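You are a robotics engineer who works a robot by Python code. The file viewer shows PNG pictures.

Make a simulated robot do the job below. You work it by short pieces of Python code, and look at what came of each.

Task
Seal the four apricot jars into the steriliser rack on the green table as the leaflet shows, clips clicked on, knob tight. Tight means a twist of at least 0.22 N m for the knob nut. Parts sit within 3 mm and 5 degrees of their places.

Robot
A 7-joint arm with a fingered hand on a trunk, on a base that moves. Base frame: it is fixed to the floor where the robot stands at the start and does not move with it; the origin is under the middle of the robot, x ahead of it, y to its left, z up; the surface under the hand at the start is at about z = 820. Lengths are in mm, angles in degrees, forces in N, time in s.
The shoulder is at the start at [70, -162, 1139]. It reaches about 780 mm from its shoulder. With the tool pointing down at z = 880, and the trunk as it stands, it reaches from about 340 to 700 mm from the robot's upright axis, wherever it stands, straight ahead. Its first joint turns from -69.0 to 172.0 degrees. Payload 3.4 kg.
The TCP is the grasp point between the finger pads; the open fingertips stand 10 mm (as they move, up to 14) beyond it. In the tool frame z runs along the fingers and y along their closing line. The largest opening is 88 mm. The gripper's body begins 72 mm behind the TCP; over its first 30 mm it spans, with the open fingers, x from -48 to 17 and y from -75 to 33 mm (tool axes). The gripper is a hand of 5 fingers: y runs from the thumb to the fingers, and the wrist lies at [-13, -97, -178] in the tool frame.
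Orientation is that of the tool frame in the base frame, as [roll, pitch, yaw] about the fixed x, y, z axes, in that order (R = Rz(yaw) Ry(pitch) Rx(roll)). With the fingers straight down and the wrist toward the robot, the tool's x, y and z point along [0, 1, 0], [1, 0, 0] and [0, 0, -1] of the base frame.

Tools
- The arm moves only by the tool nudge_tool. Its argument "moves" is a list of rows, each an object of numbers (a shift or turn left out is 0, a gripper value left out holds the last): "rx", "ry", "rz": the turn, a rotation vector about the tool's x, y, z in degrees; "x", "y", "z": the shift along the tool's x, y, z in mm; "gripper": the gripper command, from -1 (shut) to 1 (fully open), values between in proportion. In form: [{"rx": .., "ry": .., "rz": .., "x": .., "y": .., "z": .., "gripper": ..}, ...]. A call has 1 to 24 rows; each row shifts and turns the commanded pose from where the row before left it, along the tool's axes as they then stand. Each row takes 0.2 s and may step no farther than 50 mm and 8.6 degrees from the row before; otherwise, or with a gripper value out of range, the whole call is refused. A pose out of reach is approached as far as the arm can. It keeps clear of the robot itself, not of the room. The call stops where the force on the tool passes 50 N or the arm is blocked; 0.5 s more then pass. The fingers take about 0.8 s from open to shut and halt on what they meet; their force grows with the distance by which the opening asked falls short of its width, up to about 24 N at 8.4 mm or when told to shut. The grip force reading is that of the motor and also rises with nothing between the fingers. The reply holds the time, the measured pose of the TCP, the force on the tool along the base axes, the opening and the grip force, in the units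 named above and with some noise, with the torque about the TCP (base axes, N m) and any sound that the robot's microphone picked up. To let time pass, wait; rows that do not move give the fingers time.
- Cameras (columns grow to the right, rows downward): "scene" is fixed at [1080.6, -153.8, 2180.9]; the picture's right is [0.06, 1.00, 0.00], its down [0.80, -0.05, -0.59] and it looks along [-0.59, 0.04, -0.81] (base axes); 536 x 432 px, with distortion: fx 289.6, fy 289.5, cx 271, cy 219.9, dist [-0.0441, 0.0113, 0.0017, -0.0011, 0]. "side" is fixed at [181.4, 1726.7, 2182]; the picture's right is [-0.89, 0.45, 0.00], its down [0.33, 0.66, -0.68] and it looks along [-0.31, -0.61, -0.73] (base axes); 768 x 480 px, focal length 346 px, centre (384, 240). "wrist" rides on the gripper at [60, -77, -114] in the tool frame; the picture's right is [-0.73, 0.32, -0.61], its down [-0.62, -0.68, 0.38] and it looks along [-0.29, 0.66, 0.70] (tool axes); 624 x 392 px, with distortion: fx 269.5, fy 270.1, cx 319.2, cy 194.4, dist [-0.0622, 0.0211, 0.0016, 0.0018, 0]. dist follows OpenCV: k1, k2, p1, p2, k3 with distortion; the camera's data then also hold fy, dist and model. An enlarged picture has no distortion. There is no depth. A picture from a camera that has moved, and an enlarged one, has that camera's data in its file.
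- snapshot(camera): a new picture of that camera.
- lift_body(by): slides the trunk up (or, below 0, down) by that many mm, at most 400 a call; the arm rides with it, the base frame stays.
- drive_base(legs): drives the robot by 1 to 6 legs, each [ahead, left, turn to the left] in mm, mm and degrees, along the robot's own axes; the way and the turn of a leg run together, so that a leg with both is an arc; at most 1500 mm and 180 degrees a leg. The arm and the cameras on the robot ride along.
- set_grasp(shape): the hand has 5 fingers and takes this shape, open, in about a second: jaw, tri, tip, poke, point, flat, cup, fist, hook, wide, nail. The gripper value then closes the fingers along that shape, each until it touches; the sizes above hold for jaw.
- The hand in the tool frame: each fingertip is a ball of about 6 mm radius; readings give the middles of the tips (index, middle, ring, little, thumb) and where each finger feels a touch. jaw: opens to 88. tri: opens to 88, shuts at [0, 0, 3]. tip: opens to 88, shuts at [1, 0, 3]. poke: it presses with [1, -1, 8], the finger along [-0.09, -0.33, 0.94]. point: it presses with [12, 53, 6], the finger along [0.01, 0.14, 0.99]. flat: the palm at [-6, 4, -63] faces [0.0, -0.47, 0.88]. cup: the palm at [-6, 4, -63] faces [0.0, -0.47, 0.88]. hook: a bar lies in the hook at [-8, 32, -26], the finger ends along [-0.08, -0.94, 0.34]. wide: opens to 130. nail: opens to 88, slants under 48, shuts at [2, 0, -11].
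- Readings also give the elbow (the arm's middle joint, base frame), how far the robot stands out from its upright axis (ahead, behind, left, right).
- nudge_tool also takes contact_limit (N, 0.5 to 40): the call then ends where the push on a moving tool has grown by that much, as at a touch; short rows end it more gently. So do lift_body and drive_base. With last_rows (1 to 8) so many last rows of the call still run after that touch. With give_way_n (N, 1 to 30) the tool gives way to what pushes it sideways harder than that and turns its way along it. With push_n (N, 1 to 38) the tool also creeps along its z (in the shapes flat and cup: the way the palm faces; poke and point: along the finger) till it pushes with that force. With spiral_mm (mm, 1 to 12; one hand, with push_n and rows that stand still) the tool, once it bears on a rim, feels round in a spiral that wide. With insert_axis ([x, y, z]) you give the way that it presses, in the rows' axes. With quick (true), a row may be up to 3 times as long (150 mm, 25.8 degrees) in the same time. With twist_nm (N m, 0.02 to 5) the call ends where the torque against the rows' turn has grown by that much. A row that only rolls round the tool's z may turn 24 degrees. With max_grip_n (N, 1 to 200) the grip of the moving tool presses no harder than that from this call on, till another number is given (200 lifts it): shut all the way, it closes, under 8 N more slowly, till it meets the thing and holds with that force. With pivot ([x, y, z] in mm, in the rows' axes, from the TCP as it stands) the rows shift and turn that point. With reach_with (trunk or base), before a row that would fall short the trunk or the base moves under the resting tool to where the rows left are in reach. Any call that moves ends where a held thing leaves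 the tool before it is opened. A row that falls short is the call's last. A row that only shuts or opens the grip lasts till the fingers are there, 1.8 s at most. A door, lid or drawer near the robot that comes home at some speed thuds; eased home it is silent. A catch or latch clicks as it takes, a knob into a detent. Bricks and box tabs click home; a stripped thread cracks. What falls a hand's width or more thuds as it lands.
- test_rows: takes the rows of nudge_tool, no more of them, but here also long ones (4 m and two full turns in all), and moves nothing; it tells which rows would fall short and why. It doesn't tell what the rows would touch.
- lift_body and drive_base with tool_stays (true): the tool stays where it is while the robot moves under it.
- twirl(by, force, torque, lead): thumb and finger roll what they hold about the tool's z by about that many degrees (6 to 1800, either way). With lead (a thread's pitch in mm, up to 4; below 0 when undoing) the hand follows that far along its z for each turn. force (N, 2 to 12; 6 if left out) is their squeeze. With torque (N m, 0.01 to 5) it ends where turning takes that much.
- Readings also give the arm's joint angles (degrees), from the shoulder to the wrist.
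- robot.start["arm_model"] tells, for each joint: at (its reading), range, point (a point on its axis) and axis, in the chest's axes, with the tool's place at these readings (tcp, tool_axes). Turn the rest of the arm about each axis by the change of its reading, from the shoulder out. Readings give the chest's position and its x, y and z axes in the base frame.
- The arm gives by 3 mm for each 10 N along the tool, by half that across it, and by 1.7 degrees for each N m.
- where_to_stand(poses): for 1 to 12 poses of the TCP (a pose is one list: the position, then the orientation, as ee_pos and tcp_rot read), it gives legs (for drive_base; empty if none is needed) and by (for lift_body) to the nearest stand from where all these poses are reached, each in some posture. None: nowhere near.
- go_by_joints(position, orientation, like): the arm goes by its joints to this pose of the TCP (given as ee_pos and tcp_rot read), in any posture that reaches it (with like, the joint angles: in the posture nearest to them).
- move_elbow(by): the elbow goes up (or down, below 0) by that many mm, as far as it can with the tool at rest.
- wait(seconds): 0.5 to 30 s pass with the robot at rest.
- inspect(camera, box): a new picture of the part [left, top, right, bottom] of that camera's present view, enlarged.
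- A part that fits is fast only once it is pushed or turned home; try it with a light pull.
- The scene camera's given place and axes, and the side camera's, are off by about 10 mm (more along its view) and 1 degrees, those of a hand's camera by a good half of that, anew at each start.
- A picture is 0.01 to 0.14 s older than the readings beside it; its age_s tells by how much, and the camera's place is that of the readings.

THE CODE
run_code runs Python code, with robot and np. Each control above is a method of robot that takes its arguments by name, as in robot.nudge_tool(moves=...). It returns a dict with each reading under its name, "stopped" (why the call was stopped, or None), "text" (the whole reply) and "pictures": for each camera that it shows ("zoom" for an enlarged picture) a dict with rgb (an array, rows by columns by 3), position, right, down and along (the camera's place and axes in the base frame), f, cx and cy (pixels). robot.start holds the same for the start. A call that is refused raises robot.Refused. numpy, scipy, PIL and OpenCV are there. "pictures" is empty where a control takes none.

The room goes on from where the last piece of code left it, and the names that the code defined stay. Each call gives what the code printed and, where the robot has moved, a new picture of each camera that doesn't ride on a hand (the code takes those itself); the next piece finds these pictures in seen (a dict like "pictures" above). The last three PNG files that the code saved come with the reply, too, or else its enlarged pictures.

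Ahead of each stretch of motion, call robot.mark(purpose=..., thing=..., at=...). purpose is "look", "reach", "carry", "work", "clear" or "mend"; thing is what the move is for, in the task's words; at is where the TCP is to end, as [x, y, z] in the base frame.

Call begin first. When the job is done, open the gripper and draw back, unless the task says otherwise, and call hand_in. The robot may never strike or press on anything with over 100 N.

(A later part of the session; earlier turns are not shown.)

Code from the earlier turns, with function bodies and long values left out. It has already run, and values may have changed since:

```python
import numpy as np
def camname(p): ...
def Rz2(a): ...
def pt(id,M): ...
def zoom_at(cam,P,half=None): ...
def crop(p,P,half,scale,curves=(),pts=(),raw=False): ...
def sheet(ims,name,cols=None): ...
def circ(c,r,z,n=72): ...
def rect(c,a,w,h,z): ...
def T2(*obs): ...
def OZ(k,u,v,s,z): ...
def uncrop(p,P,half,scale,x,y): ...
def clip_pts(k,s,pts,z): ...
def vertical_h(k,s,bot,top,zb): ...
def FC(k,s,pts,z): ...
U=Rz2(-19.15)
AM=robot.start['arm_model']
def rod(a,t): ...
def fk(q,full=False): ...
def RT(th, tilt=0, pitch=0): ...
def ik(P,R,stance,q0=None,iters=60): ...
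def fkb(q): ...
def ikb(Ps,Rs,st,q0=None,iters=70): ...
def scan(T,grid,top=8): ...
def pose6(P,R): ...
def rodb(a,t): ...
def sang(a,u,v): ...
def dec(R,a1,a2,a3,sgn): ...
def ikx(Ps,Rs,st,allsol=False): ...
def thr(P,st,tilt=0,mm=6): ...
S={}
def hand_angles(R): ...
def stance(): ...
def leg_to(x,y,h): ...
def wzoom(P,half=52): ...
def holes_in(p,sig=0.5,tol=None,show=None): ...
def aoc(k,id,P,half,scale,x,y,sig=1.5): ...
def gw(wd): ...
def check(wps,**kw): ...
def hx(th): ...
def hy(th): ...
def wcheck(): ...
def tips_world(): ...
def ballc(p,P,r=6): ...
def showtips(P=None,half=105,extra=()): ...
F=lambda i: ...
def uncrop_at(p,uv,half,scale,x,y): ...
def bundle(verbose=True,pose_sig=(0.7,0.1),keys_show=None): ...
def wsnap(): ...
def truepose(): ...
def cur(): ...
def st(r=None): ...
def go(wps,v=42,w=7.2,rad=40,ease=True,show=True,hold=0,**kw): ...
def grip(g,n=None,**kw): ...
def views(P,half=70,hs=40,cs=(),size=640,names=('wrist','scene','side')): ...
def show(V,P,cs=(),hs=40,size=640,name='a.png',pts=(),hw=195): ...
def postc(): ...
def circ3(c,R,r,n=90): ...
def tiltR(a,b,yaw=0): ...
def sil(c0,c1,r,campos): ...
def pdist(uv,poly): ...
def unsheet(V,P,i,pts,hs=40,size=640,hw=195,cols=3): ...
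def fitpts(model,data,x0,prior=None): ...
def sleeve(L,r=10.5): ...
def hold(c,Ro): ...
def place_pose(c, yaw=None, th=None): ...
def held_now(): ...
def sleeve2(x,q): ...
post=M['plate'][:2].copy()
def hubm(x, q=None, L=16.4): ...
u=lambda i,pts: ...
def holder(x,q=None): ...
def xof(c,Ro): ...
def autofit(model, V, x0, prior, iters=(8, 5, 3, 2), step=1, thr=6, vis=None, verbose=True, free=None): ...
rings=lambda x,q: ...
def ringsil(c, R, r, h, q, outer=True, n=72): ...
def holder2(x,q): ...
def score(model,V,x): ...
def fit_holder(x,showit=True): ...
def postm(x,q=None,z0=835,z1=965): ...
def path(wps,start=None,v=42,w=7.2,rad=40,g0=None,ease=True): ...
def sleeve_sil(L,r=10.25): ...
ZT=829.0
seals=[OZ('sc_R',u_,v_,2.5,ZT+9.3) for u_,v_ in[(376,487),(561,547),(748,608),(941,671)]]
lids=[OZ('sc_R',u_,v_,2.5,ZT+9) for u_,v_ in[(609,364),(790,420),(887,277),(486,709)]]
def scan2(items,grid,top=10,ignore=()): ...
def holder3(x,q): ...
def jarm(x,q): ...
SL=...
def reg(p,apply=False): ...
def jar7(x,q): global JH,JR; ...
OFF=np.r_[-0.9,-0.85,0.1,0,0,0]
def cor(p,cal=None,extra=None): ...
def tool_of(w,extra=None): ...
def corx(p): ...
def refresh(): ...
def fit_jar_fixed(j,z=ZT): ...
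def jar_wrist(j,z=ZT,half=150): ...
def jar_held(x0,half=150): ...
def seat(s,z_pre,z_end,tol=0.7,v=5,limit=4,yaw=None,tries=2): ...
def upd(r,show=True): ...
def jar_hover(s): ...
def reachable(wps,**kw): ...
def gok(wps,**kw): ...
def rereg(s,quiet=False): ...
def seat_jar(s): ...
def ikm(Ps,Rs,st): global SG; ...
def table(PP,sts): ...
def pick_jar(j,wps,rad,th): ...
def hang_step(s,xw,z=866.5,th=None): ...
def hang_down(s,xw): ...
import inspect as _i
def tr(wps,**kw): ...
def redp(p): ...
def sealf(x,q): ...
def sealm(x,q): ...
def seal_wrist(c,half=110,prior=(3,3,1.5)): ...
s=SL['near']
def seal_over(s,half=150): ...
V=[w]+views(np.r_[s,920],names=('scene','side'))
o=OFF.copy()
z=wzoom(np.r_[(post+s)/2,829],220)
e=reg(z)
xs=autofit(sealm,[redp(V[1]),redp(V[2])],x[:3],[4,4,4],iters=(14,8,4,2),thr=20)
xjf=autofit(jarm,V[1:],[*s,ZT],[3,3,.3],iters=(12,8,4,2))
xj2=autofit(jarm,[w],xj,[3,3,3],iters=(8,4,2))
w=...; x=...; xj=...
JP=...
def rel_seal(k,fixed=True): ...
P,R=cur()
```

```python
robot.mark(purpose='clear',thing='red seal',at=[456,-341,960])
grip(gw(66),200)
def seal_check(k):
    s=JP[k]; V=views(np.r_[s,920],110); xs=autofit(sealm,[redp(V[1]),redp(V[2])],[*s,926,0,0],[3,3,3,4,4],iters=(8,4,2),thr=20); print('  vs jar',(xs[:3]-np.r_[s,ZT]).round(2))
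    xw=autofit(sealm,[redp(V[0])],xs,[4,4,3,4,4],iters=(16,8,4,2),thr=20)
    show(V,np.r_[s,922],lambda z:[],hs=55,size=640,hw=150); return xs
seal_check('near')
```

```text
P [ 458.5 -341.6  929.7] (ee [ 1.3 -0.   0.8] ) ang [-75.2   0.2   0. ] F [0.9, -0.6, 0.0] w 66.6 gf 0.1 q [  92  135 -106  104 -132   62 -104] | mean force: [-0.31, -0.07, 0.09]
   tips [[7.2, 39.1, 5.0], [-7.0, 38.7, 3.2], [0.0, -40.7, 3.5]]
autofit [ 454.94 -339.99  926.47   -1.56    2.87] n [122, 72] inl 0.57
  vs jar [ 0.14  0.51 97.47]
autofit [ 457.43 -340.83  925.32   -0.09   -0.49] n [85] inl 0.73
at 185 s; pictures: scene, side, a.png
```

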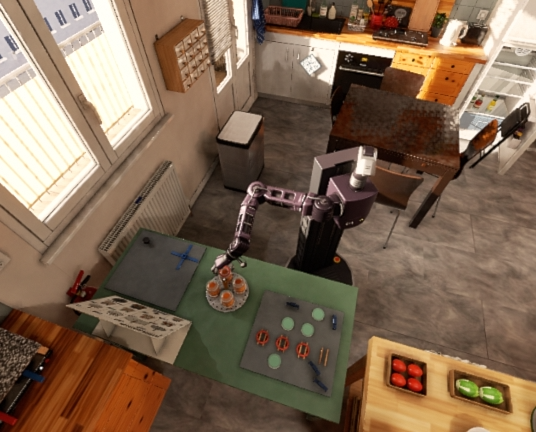

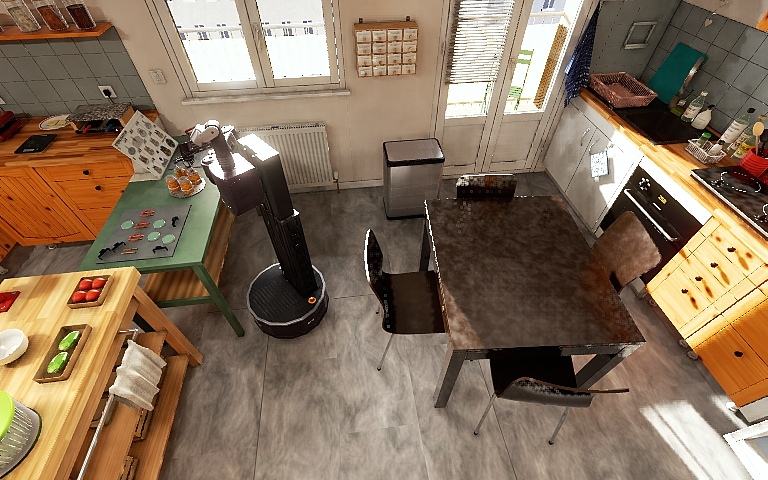

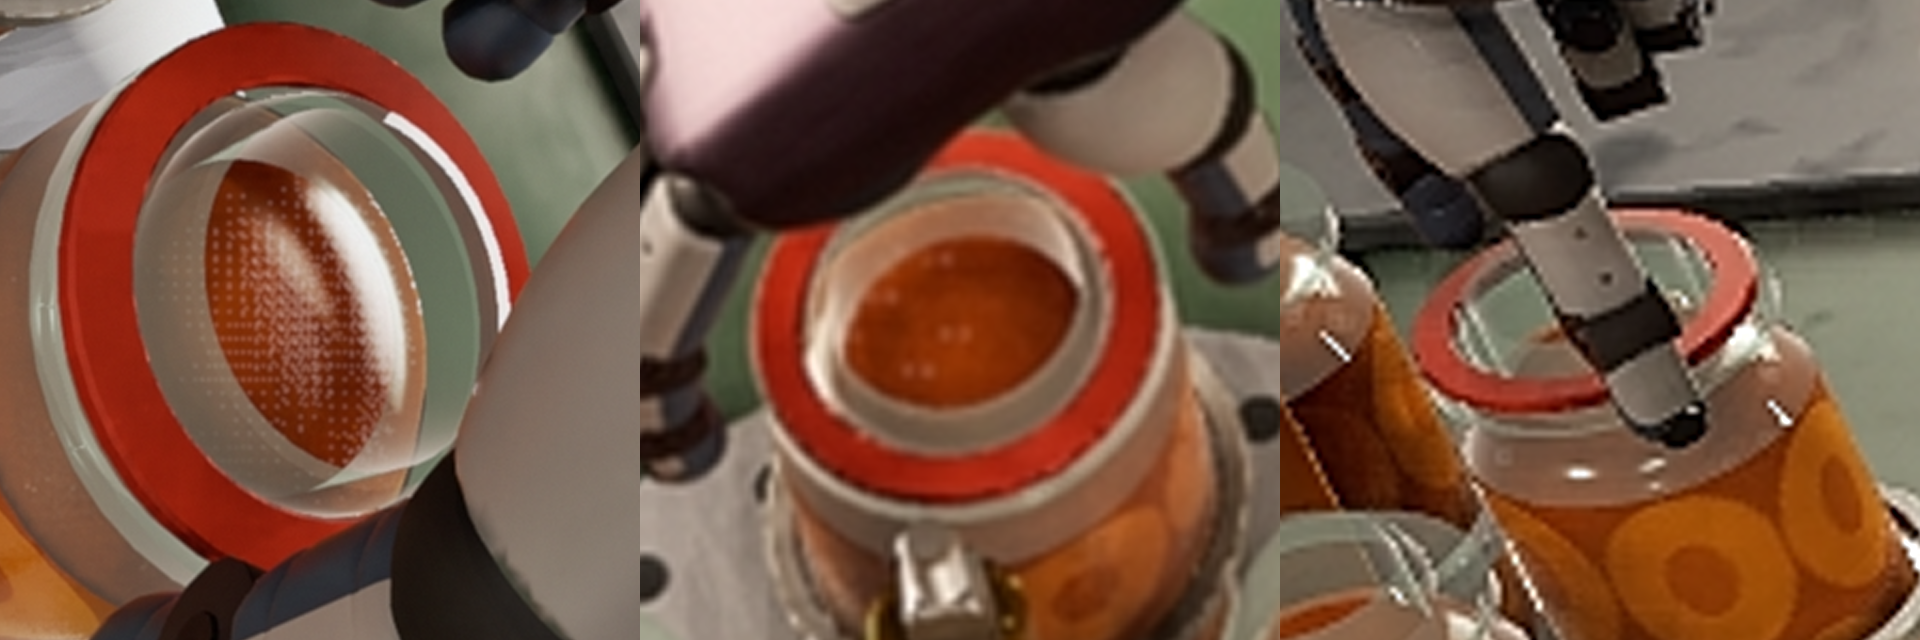

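```python
def pick_seal(i,wps,rad,th):
    c=np.array(seals[i]); Rg=RT(th); G=np.r_[c[:2],840.2]
    robot.mark(purpose='reach',thing='red seal',at=G.round(0).tolist())
    gok(wps+[(G+[0,0,36],Rg,gw(66)),(G+[0,0,14],Rg)],rad=rad+[15])
    x,w=seal_wrist(c); G=np.r_[x[:2],np.clip(x[2]+2.1,839.3,841.3)]
    go([(G+[0,0,7],Rg),(G,Rg)],v=5,rad=3,contact_limit=2.5,hold=1)
    x,w=seal_wrist(x); t=cur()[1].T@(x-cur()[0])
    ok=abs(t[0])<2.5 and abs(t[1])<3 and 0<t[2]<4.2 and 'touch' not in S['text']
    if ok:
        grip(-1,5); x,w=seal_wrist([*x,0,0],prior=(3,3,1.5,3,3)); hold(x[:3],tiltR(*x[3:5]))
    V=[w]+views(G,names=('scene','side')); show(V,x[:3],lambda z:list(sealm(x,cor(z)).values()),hs=60,size=500,name='b.png')
    return ok and S['grasp_force']>3.5 and 46<S['gripper_width']<56
P,R=cur()
ok=pick_seal(2,[(P+[0,0,32],R),(np.r_[468,-268,964],RT(-60)),(np.r_[620,-130,940],RT(-42)),(np.r_[770,-20,890],RT(-62))],[15,50,80,40],-76); print(ok)
```

```text
Traceback (most recent call last):
  File "code79", line 9, in gok
    if not reachable(wps,**pk): raise RuntimeError('out of reach, nothing moved')
           ~~~~~~~~~^^^^^^^^^^
  File "code79", line 3, in reachable
    rows,poses,_=path(wps,**kw); q,_,m=ikm([p[0] for p in poses],[p[1] for p in poses],stance())
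                                       ~~~^^^^^^^^^^^^^^^^^^^^^^^^^^^^^^^^^^^^^^^^^^^^^^^^^^^^^^
  File "code82", line 4, in ikm
    s0=SG; q1,m1=ikx(Ps,Rs,st,True); SG=(-s0[0],s0[1]); q2,m2=ikx(Ps,Rs,st,True); SG=s0
                 ~~~^^^^^^^^^^^^^^^
  File "code21", line 18, in ikx
    R4=rodb(JA[3],np.radians(q4-Q0[3])); W0=R4@(WR-JP[3])+JP[3]-SH
                                                   ~~^^^
KeyError: 3
at 185 s; pictures: none, as the robot has not moved
```

```python
JARS=JP
JP=np.array(AM['point'])
for f in ('rel_seal','seal_check'):
    exec(_i.getsource(globals()[f]).replace('JP[','JARS['),globals())
import types,dis
used={}
def walk(co,n):
    for ins in dis.get_instructions(co):
        if ins.opname=='LOAD_GLOBAL': used.setdefault(ins.argval,set()).add(n)
    for c in co.co_consts:
        if isinstance(c,types.CodeType): walk(c,n)
for n,f in list(globals().items()):
    if isinstance(f,types.FunctionType) and f.__globals__ is globals(): walk(f.__code__,n)
print({k:sorted(v)[:4] for k,v in used.items() if k in globals() and not callable(globals()[k]) and not isinstance(globals()[k],types.ModuleType)})
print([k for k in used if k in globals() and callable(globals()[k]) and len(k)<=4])
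```

```text
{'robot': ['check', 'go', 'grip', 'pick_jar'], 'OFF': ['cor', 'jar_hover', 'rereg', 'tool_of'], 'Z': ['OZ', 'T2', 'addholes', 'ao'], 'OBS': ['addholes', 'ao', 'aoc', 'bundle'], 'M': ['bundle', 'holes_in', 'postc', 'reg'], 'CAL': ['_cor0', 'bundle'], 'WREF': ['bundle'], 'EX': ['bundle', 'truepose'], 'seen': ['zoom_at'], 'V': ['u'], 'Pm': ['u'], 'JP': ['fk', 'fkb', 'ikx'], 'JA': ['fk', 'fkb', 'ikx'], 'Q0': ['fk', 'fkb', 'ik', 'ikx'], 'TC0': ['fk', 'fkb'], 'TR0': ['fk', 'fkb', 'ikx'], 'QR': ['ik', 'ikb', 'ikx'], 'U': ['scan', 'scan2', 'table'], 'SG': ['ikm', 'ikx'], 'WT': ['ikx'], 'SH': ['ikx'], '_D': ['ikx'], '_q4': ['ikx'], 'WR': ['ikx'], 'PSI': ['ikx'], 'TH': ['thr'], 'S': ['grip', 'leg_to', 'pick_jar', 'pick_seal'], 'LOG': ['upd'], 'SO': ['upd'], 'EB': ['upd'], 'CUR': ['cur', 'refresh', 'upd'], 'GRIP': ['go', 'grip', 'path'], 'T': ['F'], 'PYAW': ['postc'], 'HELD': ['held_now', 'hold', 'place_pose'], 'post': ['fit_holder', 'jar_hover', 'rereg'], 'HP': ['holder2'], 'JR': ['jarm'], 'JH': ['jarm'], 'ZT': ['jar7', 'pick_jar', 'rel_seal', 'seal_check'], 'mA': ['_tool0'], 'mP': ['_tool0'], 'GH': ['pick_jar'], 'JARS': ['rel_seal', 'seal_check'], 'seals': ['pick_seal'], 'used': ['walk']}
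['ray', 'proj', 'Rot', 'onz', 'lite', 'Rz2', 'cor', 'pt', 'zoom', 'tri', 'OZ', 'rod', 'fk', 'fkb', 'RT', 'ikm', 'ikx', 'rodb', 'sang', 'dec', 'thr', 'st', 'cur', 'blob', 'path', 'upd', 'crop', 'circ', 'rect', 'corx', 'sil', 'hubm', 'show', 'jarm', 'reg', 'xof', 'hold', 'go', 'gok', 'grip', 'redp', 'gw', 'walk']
at 185 s; pictures: none, as the robot has not moved
```

```python
P,R=cur()
ok=pick_seal(2,[(P+[0,0,32],R),(np.r_[468,-268,964],RT(-60)),(np.r_[620,-130,940],RT(-42)),(np.r_[770,-20,890],RT(-62))],[15,50,80,40],-76); print(ok)
```

```text
reach: 19 rows, min margin 4.0 | every row is in reach
P [803.5  12.  855.6] (ee [ 1.  -0.8  0.2] ) ang [-75.9   0.2   0.1] F [-0.1, -1.4, 0.0] w 66.7 gf 0.0 q [  90   47 -125   73 -113   77  -51] | 
   off target [-2.5  1.1  1.4] [ 0.2 -0.2  0.1] stopped: None
autofit [806.71  11.54 837.36] n [140] inl 0.9
   in tool [ 2.9  1.3 18.2]
P [807.4  11.2 841.2] (ee [ 1.1 -1.3  0. ] ) ang [-75.9   0.   -0.2] F [0.3, 0.5, -0.3] w 66.7 gf 0.0 q [  87   46 -125   69 -112   75  -51] | 
   off target [ 0.7 -0.4  1.7] [-0.2 -0.1  0.1] stopped: None
autofit [806.75  11.95 838.03] n [103] inl 0.93
   in tool [-0.4 -0.9  3.2]
P [807.3  11.2 841.2] (ee [ 1.1 -1.3  0.1] ) ang [-75.9   0.   -0.2] F [0.1, 1.2, 0.1] w 51.1 gf 4.9 q [  87   46 -125   69 -112   75  -51] | mean force: [-0.05, 0.17, 0.03] | touch: [[7.1, 26.8, 3.1], [-6.3, 26.7, 3.7], -, -, [0.9, -27.3, 3.7]]
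   tips [[8.2, 31.3, 2.8], [-7.9, 31.4, 4.3], [0.3, -31.4, 2.8]]
autofit [807.75  10.79 838.13  -0.09  -0.6 ] n [107] inl 0.9
   in tool [0.3 0.5 3.1]
in hand [0.35 0.47 3.11] [-0.009 -0.    -1.   ]
True
at 193 s; pictures: scene, side, b.png
```

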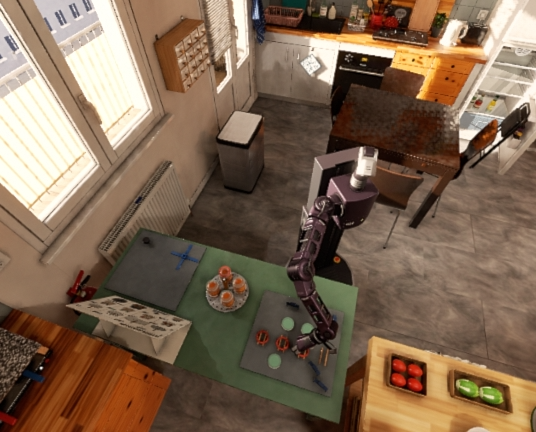

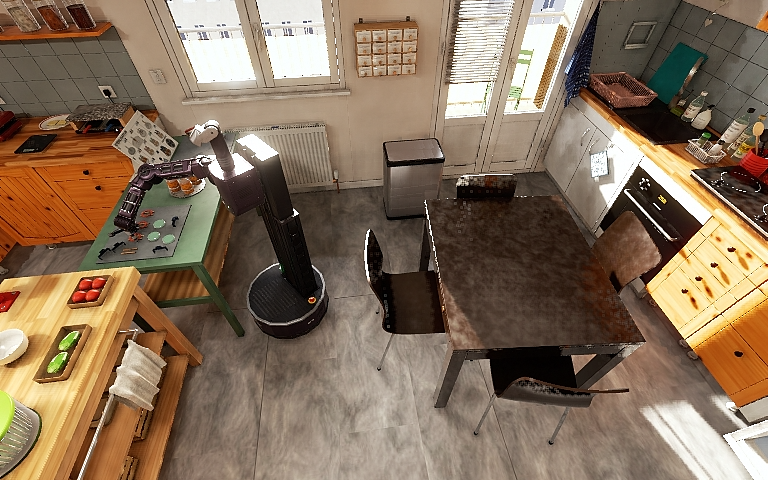

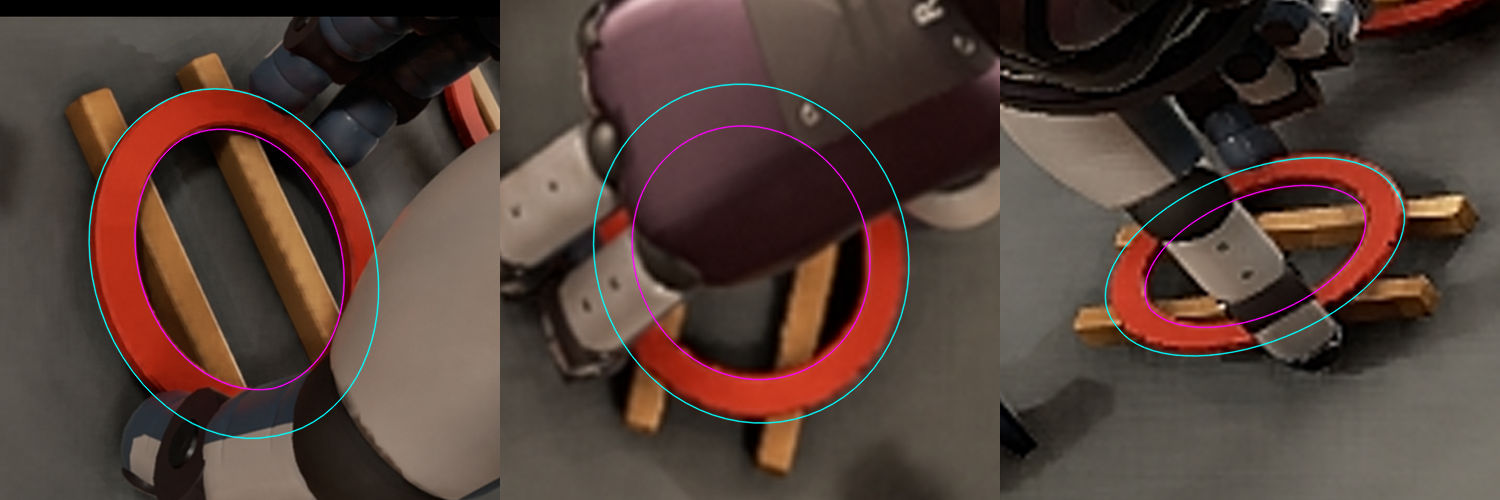

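```python
P,R=cur(); s=JARS['far']
wps=[(P+[0,0,30],RT(-73)),(np.r_[705,-150,940],RT(-58)),place_pose([*s,958],th=-58),place_pose([*s,941],th=-58)]
robot.mark(purpose='carry',thing='red seal',at=[577,-326,931])
gok(wps,rad=[15,80,14])
d=rel_seal('far')
```

```text
reach: 15 rows, min margin 5.0 | every row is in reach
P [ 576.5 -326.6  942. ] (ee [ 1.8 -0.8  1. ] ) ang [-58.1  -0.8   0.1] F [-0.9, -1.0, 0.7] w 49.7 gf 5.4 q [  96  119 -106   94 -127   60 -117] | touch: [[7.0, 27.3, 3.0], [-6.2, 26.3, 2.9], -, -, [1.2, -27.5, 3.1]]
   off target [ 0.3 -0.4 -2.1] [-0.1  0.2 -0.1] stopped: None
autofit [ 576.79 -326.78  938.44   -2.41    1.32] n [102] inl 0.69
in hand [0.19 0.32 3.57] [ 0.028 -0.025 -0.999]
autofit [ 577.92 -326.49  828.79] n [220] inl 0.79
wrist: seal-jar [ -1.13  -0.29 109.65]
fixed: seal-jar [ -1.15   0.84 110.79]
at 197 s; pictures: scene, side, a.png
```

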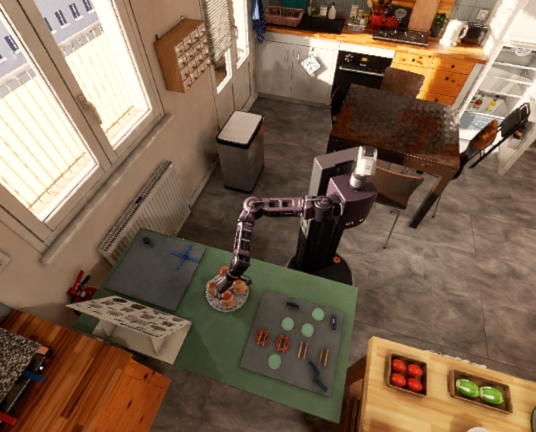

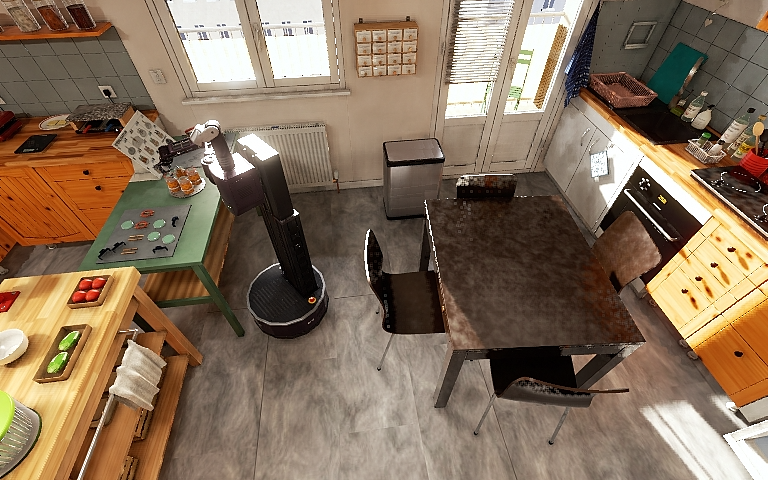

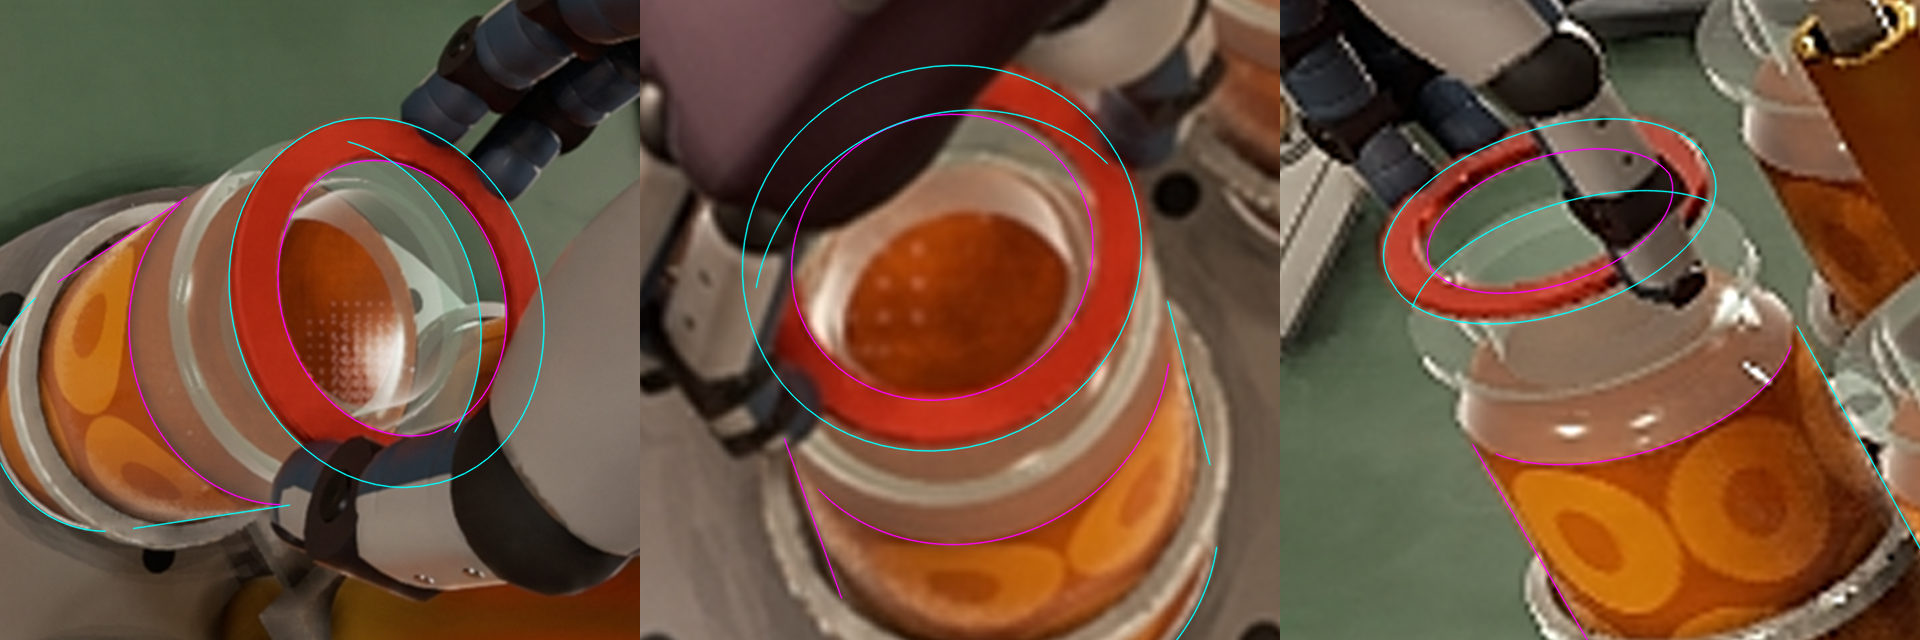

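```python
def lay_seal(k,d):
    P,R=cur(); go([(P+np.r_[-.8*d[:2],104.3-d[2]],R)],v=4,hold=1,show=False); d=rel_seal(k)
    P,R=cur(); e=np.r_[-.75*d[:2],0]; go([(P+e+[0,0,-1],R),(P+e+[0,0,95-d[2]],R)],v=2.5,rad=.5,contact_limit=2)
    return rel_seal(k)
d=lay_seal('far',np.array([-1.1,.2,110]))
```

```text
autofit [ 576.27 -325.21  934.1    -2.46    1.48] n [99] inl 0.73
in hand [0.17 0.35 3.59] [ 0.03  -0.023 -0.999]
autofit [ 577.47 -325.96  829.21] n [211] inl 0.69
wrist: seal-jar [ -1.2    0.75 104.89]
fixed: seal-jar [ -0.96   1.47 105.89]
P [ 577.4 -326.2  931.2] (ee [ 1.8 -1.  -0. ] ) ang [-58.1  -0.8   0.1] F [0.1, -0.3, 0.3] w 49.8 gf 5.0 q [  96  118 -108   93 -128   58 -116] | touch: [[7.0, 27.4, 3.1], [-5.3, 27.4, 2.9], -, -, [0.4, -27.2, 2.3]] | stopped in row 6: the force on the tool changed by as much as was asked; the commanded pose now lies on the row's line, as far along as the tool got
   off target [ 0.5 -0.6  3.4] [ 0.1  0.  -0.1] stopped: stopped in row 6: the force on the tool changed by as much as was asked; the commanded pose now lies on the row's line, as far along as the tool got
autofit [ 577.59 -326.51  928.2    -5.19    2.95] n [85] inl 0.73
in hand [0.07 0.41 3.02] [ 0.077 -0.051 -0.996]
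autofit [ 577.15 -327.18  825.49] n [194] inl 0.6
wrist: seal-jar [  0.44   0.67 102.71]
fixed: seal-jar [ 0.94  0.33 98.8 ]
at 200 s; pictures: scene, side, a.png
```

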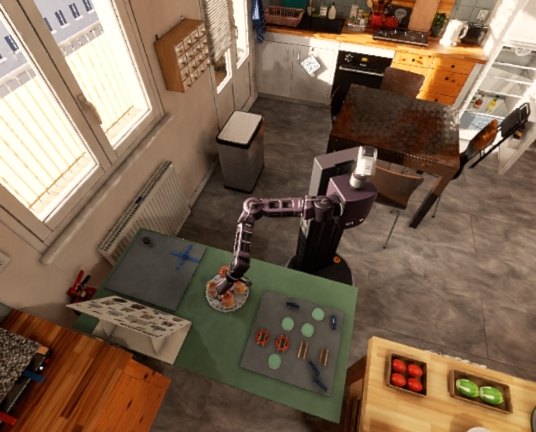

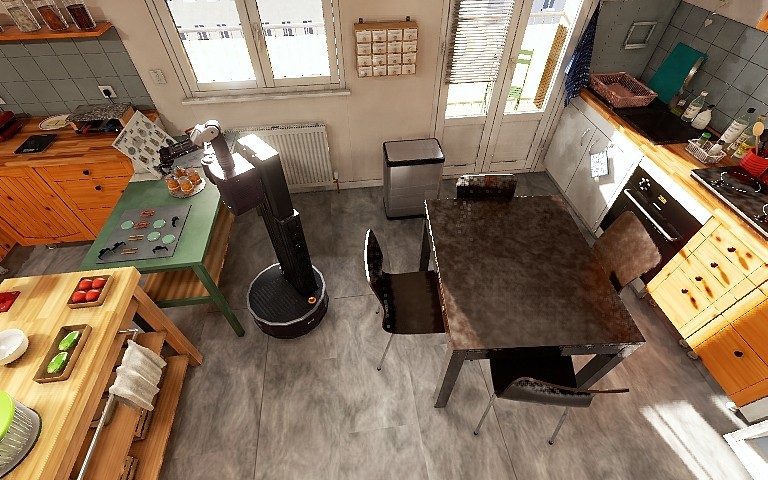

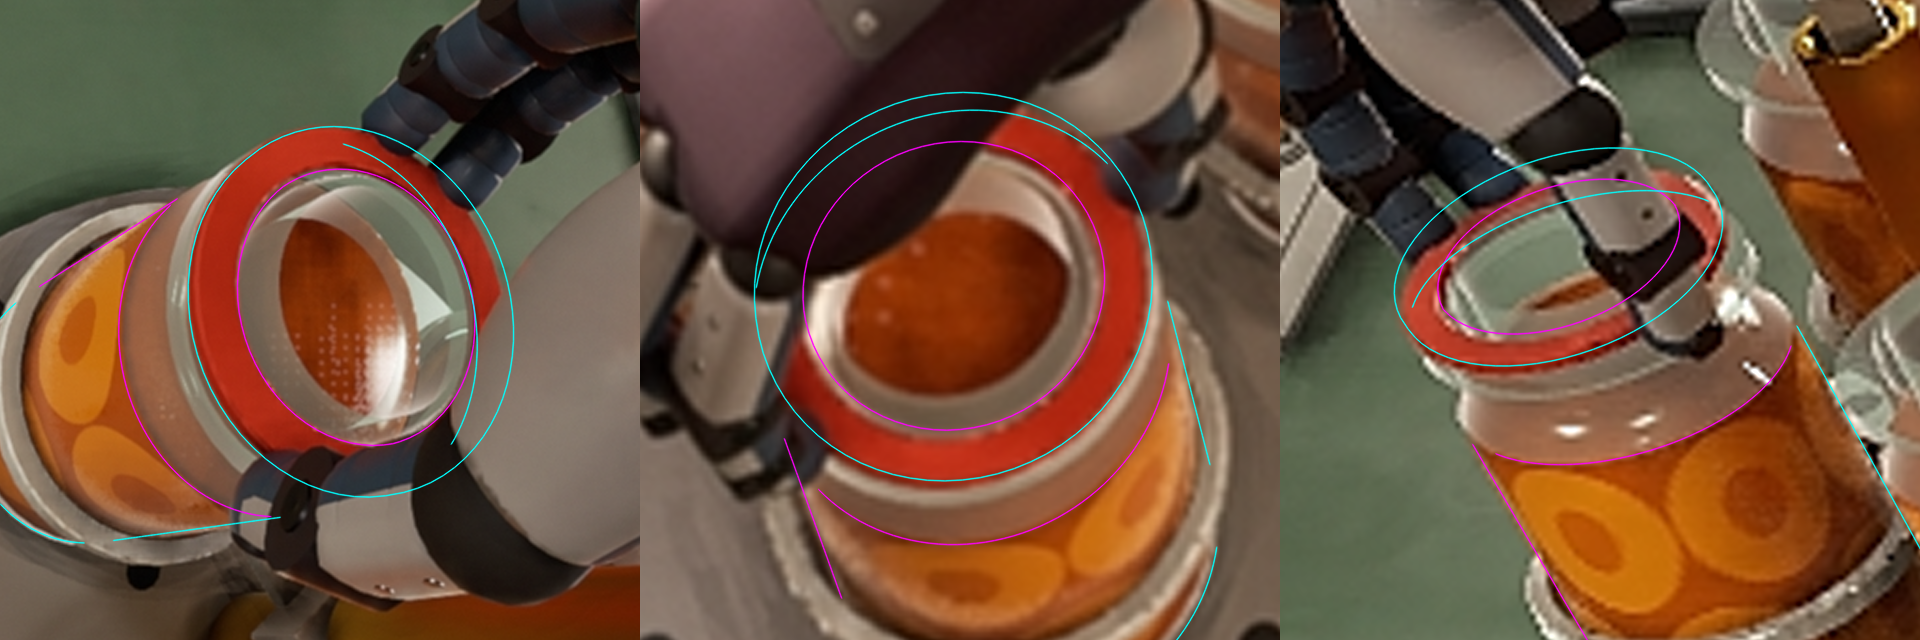

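```python
robot.mark(purpose='clear',thing='red seal',at=[577,-326,960])
grip(gw(66),200)
xs=seal_check('far')
if abs(xs[2]-ZT-97)<1.6:
    P,R=cur()
    ok=pick_seal(1,[(P+[0,0,30],R),(np.r_[690,-190,935],RT(-60)),(np.r_[755,-105,890],RT(-70))],[15,60,30],-76); print(ok)
```

```text
P [ 577.3 -326.2  931.2] (ee [ 1.8 -1.  -0. ] ) ang [-58.1  -0.8   0.1] F [0.2, -0.3, -0.2] w 67.2 gf 0.1 q [  96  118 -108   93 -128   58 -116] | mean force: [0.14, -0.17, -0.37]
   tips [[9.0, 39.1, 3.8], [-6.8, 38.9, 3.2], [0.2, -39.3, 3.2]]
autofit [ 576.78 -326.57  925.93   -0.82    2.34] n [100, 72] inl 0.6
  vs jar [ 0.1  -0.15 96.93]
autofit [ 577.54 -326.19  925.54    0.09   -0.18] n [91] inl 0.74
  reach: 13 rows, min margin 7.0 | every row is in reach
P [774.  -77.8 855.2] (ee [ 1.3 -1.   0.6] ) ang [-75.8   0.2   0. ] F [0.9, 0.6, 0.1] w 66.8 gf 0.0 q [  87   63 -119   79 -121   75  -57] | 
   off target [-1.  -0.7  1. ] [ 0.1 -0.2  0.2] stopped: None
autofit [775.68 -76.69 837.61] n [134] inl 0.89
   in tool [ 1.9 -0.6 17.6]
P [776.9 -76.3 838.9] (ee [ 0.7 -0.3 -0.2] ) ang [-76.2   0.1   0.2] F [0.2, 1.2, 0.4] w 66.8 gf 0.1 q [  85   61 -119   76 -121   73  -56] | 
   off target [ 1.2  0.4 -0.9] [ 0.2 -0.1 -0.2] stopped: None
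autofit [776.34 -77.28 836.76] n [109] inl 0.8
   in tool [-0.8  0.9  2.1]
P [776.8 -76.3 839. ] (ee [ 0.7 -0.4 -0.2] ) ang [-76.2   0.1   0.2] F [-0.4, -0.2, 0.7] w 51.0 gf 5.4 q [  85   61 -119   76 -121   73  -56] | mean force: [-0.17, -0.04, -0.02] | touch: [[6.1, 26.0, 4.3], [-5.7, 27.1, 4.2], -, -, [1.0, -28.7, 3.0]]
   tips [[7.0, 30.4, 3.3], [-6.6, 30.7, 4.1], [-0.2, -31.7, 3.0]]
autofit [776.95 -75.22 837.79   1.06  -0.58] n [99] inl 0.82
   in tool [ 0.4 -1.   1.2]
in hand [ 0.39 -1.02  1.18] [-0.012  0.013 -1.   ]
True
at 207 s; pictures: scene, side, a.png, b.png
```

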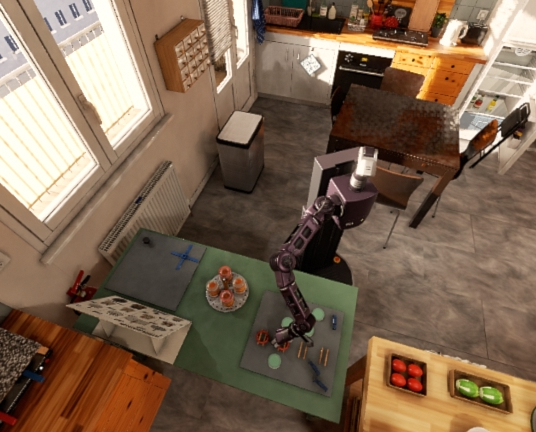

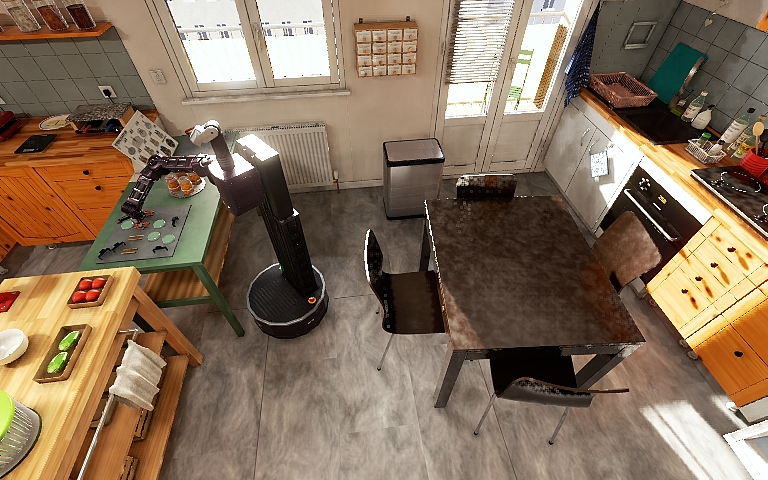

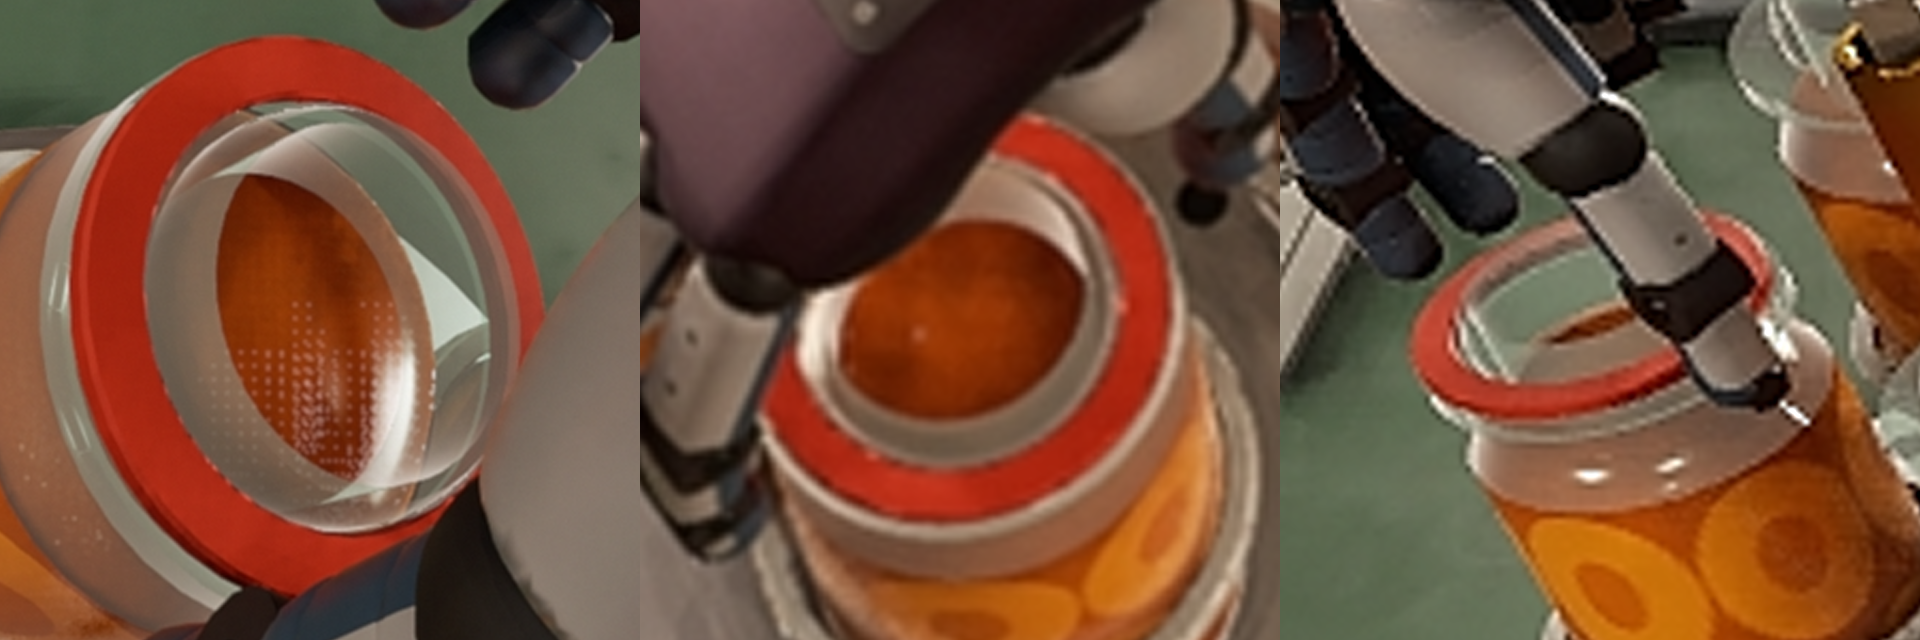

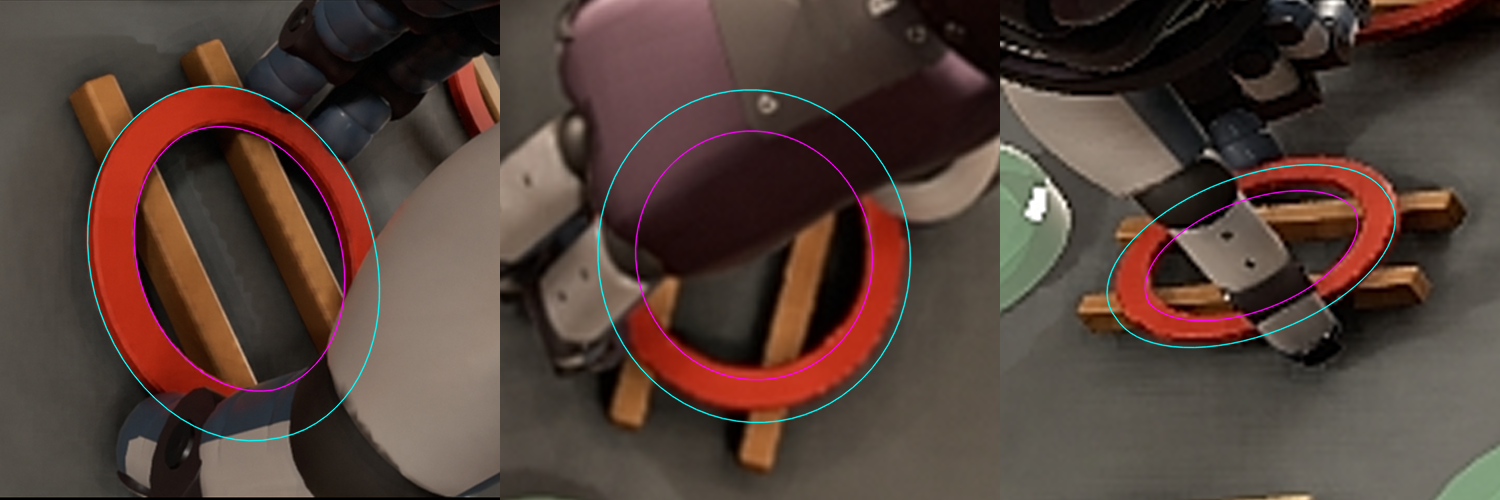

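```python
PP=[('s0',np.r_[seals[0][:2],840]),('s0hi',np.r_[seals[0][:2],880])]+[('l%d'%i,np.r_[l[:2],840]) for i,l in enumerate(lids)]+[(k,np.r_[SL[k],932]) for k in SL]+[(k+'H',np.r_[SL[k],965]) for k in SL]
table(PP,[(100,165,6,1193),(100,150,6,1193),(100,150,10,1193),(100,140,12,1193),(100,150,17,1193),(100,130,17,1193)])
```

```text
(100,165,6,1193)    (100,150,6,1193)    (100,150,10,1193)   (100,140,12,1193)   (100,150,17,1193)   (100,130,17,1193)  
s0     -105..15            -100..15            -105..15            -105..15            -105..15            -105..20           
s0hi   -95..15             -95..15             -95..15             -95..15             -95..15             -95..20            
l0     -95..40             -95..40             -90..40             -90..40             -90..40             -90..45            
l1     -85..45             -80..45             -85..45             -80..45             -85..45             -85..50            
l2     -85..60             -80..60             -80..60             -80..60             -85..60             -80..60            
l3     -35..0              -25..0              -40..5              -40..5              -55..5              -50..10            
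far    -60..0              -60..0              -65..0              -65..0              -75..-5             -70..0             
left   -55..10             -50..10             -55..10             -55..10             -65..10             -60..10            
near   -80..-5             -75..-5             -80..-5             -80..-5             -90..-10            -85..-5            
right  -80..-15            -80..-10            -85..-15            -85..-10            -95..-15            -90..-10           
farH   -55..-5             -55..0              -60..0              -60..0              -70..-5             -65..0             
leftH  -50..5              -50..10             -55..5              -55..10             -65..5              -55..10            
nearH  -75..-10            -70..-5             -75..-10            -80..-5             -90..-10            -85..-5            
rightH -75..-15            -75..-15            -80..-15            -80..-15            -90..-15            -85..-15
at 207 s; pictures: none, as the robot has not moved
```

```python
P,R=cur(); robot.mark(purpose='carry',thing='red seal',at=[522,-396,931])
gok([(P+[0,0,30],RT(-74)),(np.r_[735,-130,958],RT(-45))],rad=[25])
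b=U@[100,135]; leg=leg_to(*b,15); print(leg)
upd(robot.drive_base(legs=[leg])); print(stance(),U.T@stance()[:2])
```

```text
reach: 9 rows, min margin 10.0 | every row is in reach
P [ 732.6 -128.9  958.6] (ee [1.1 0.3 1.1] ) ang [-45.1  -0.4   0.1] F [-0.2, 0.2, -0.4] w 50.5 gf 4.7 q [ 103   90 -113  101 -129   73  -97] | touch: [[6.7, 26.2, 4.6], [-6.5, 25.9, 3.6], -, -, [0.5, -28.7, 2.6]]
   off target [-2.4  1.1  0.6] [-0.2  0.3 -0.1] stopped: None
[-86.79591121075816, -139.2529736692578, -2.0]
P [ 679.  -307.5  958.4] (ee [ 0.9 -0.5  0.6] ) ang [-47.1  -0.4   0.2] F [0.0, 0.5, -0.2] w 51.0 gf 5.2 q [ 103   90 -113  101 -129   73  -97] | touch: [[6.9, 25.9, 4.2], [-5.7, 25.9, 3.2], -, -, [0.4, -27.5, 2.9]]
(144.5, 93.8, 15.5, 1190.6) [105.73342672 136.01151596]
at 212 s; pictures: scene, side
```

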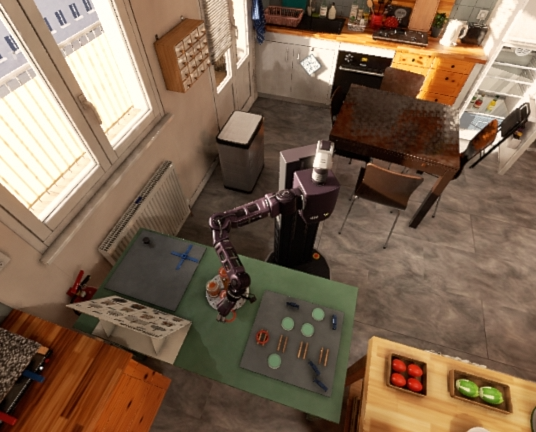

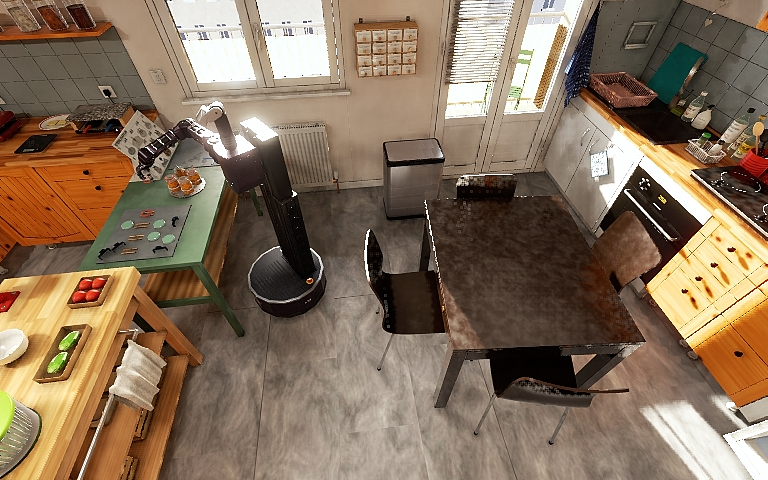

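```python
s=JARS['right']
gok([(np.r_[590,-402,960],RT(-38)),place_pose([*s,958],th=-32),place_pose([*s,941],th=-32)],rad=[40,12])
d=rel_seal('right')
```

```text
reach: 9 rows, min margin 11.0 | every row is in reach
P [ 524.  -395.5  940.7] (ee [1.2 0.2 0.1] ) ang [-31.8  -0.4  -0.8] F [0.5, 0.3, -0.5] w 51.0 gf 5.0 q [ 101  126 -108  113 -126   55 -134] | touch: [[7.4, 26.1, 4.6], [-5.8, 26.0, 3.2], -, -, [1.3, -28.3, 2.8]]
   off target [ 1.3  1.4 -1.5] [ 0.2 -0.2  0.1] stopped: None
autofit [ 523.97 -395.01  938.     -2.5    -1.24] n [89] inl 0.71
in hand [ 0.41 -0.31  2.74] [ 0.019 -0.027 -0.999]
autofit [ 523.13 -395.6   829.01] n [188] inl 0.76
wrist: seal-jar [  0.84   0.59 108.98]
fixed: seal-jar [  0.88   1.66 110.49]
at 214 s; pictures: scene, side, a.png
```

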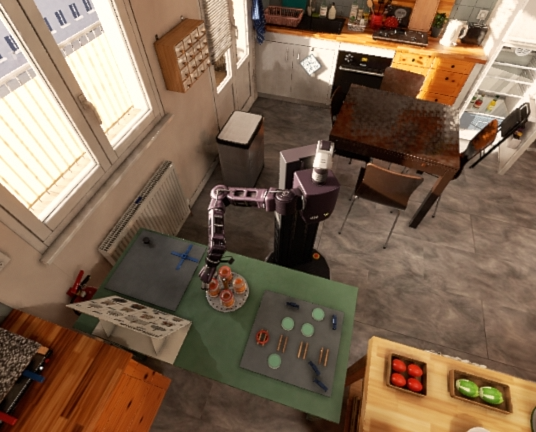

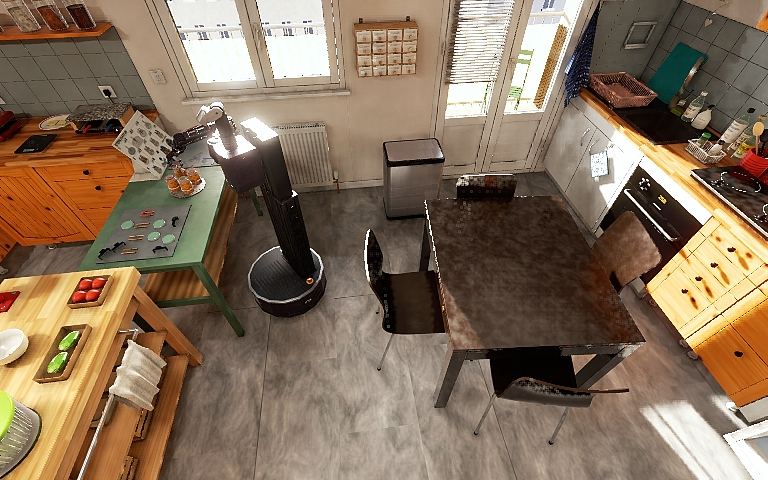

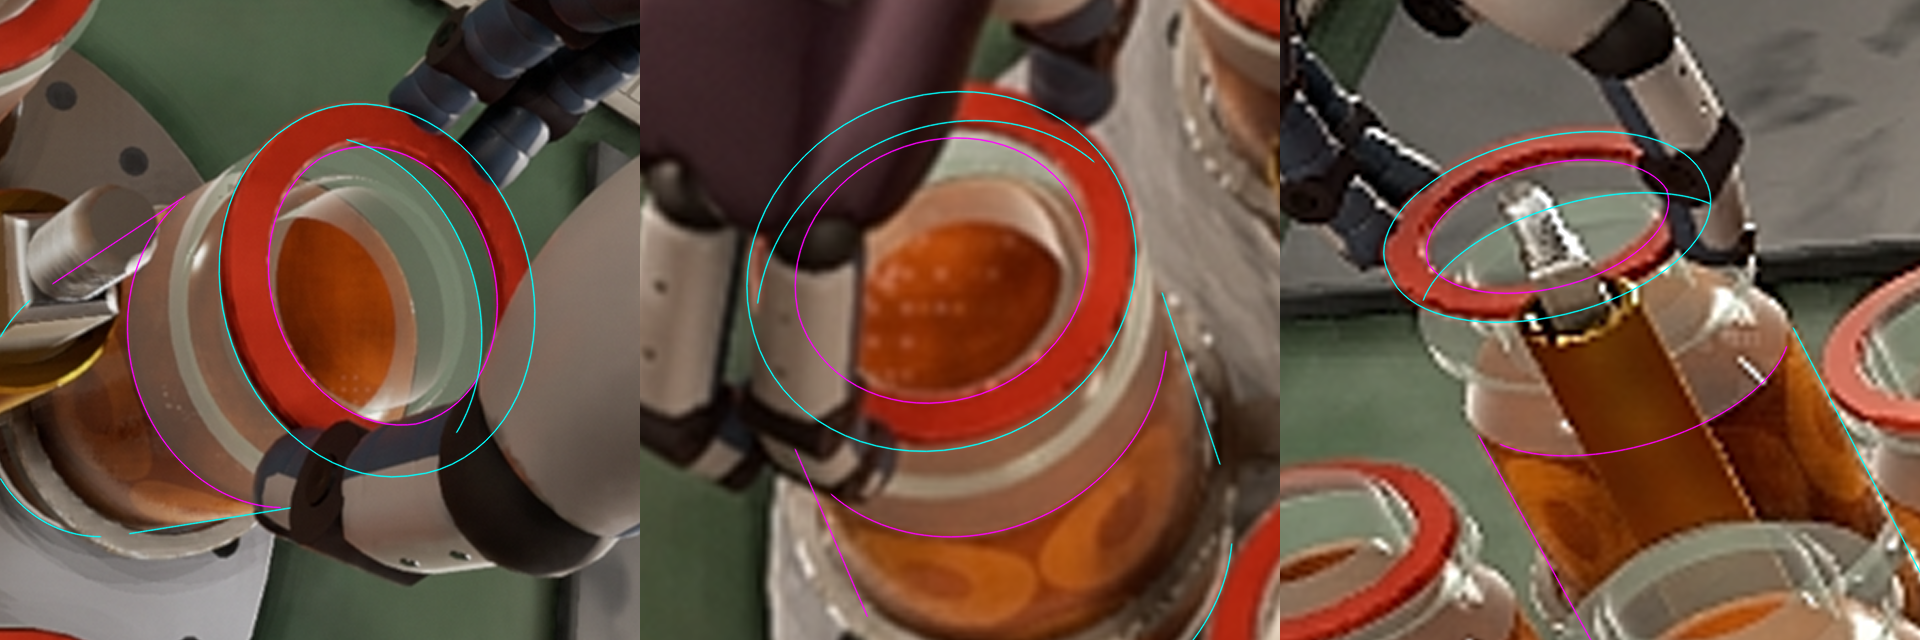

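```python
def rel_seal(k,fixed=True):
    s=JARS[k]; x,w=seal_over(s); xj=autofit(jarm,[w],[*s,ZT],[3,3,.7],iters=(12,8,4,2)); d=x[:3]-xj; print('wrist: seal-jar',d.round(2))
    V=[w]+views(np.r_[s,920],names=('scene','side'))
    xs=autofit(sealm,[redp(V[1]),redp(V[2])],np.r_[s,ZT]+d,[3,3,3],iters=(12,8,4,2),thr=20,verbose=False); df=xs-np.r_[s,ZT]; print('fixed: seal-jar',df.round(2))
    show(V,np.r_[s,915],lambda z:list(sealm(x if camname(z)=='wrist' else xs,cor(z)).values()),hs=60,size=560,hw=170,name='b.png')
    return np.r_[.65*d[:2]+.35*df[:2],df[2]-.5]
d=lay_seal('right',np.array([.85,.95,109.7]))
if d[2]<99.3:
    robot.mark(purpose='clear',thing='red seal',at=[522,-396,960]); grip(gw(66),200); xs=seal_check('right')
```

```text
autofit [ 522.83 -397.12  933.43   -2.26   -0.25] n [93] inl 0.7
in hand [ 0.09 -0.27  2.32] [ 0.023 -0.012 -1.   ]
autofit [ 522.26 -396.26  828.83] n [180] inl 0.72
wrist: seal-jar [  0.57  -0.86 104.6 ]
fixed: seal-jar [  0.83   0.67 106.2 ]
P [ 522.2 -396.5  931.4] (ee [2.  0.7 0. ] ) ang [-31.9  -0.5  -0.7] F [0.4, 0.3, 0.9] w 49.4 gf 4.8 q [ 100  126 -110  112 -127   53 -134] | touch: [[7.4, 26.8, 4.1], [-6.5, 25.8, 3.1], -, -, [2.2, -28.4, 3.0]] | stopped in row 5: the force on the tool changed by as much as was asked; the commanded pose now lies on the row's line, as far along as the tool got
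   off target [-0.3  0.5  6.3] [ 0.  0. -0.] stopped: stopped in row 5: the force on the tool changed by as much as was asked; the commanded pose now lies on the row's line, as far along as the tool got
autofit [ 522.81 -396.19  928.93   -4.72   -1.19] n [77] inl 0.74
in hand [0.61 0.28 2.44] [ 0.051 -0.049 -0.998]
autofit [ 523.08 -399.3   823.1 ] n [162] inl 0.49
wrist: seal-jar [ -0.27   3.11 105.83]
fixed: seal-jar [ -0.19   1.21 100.05]
at 217 s; pictures: scene, side, b.png
```

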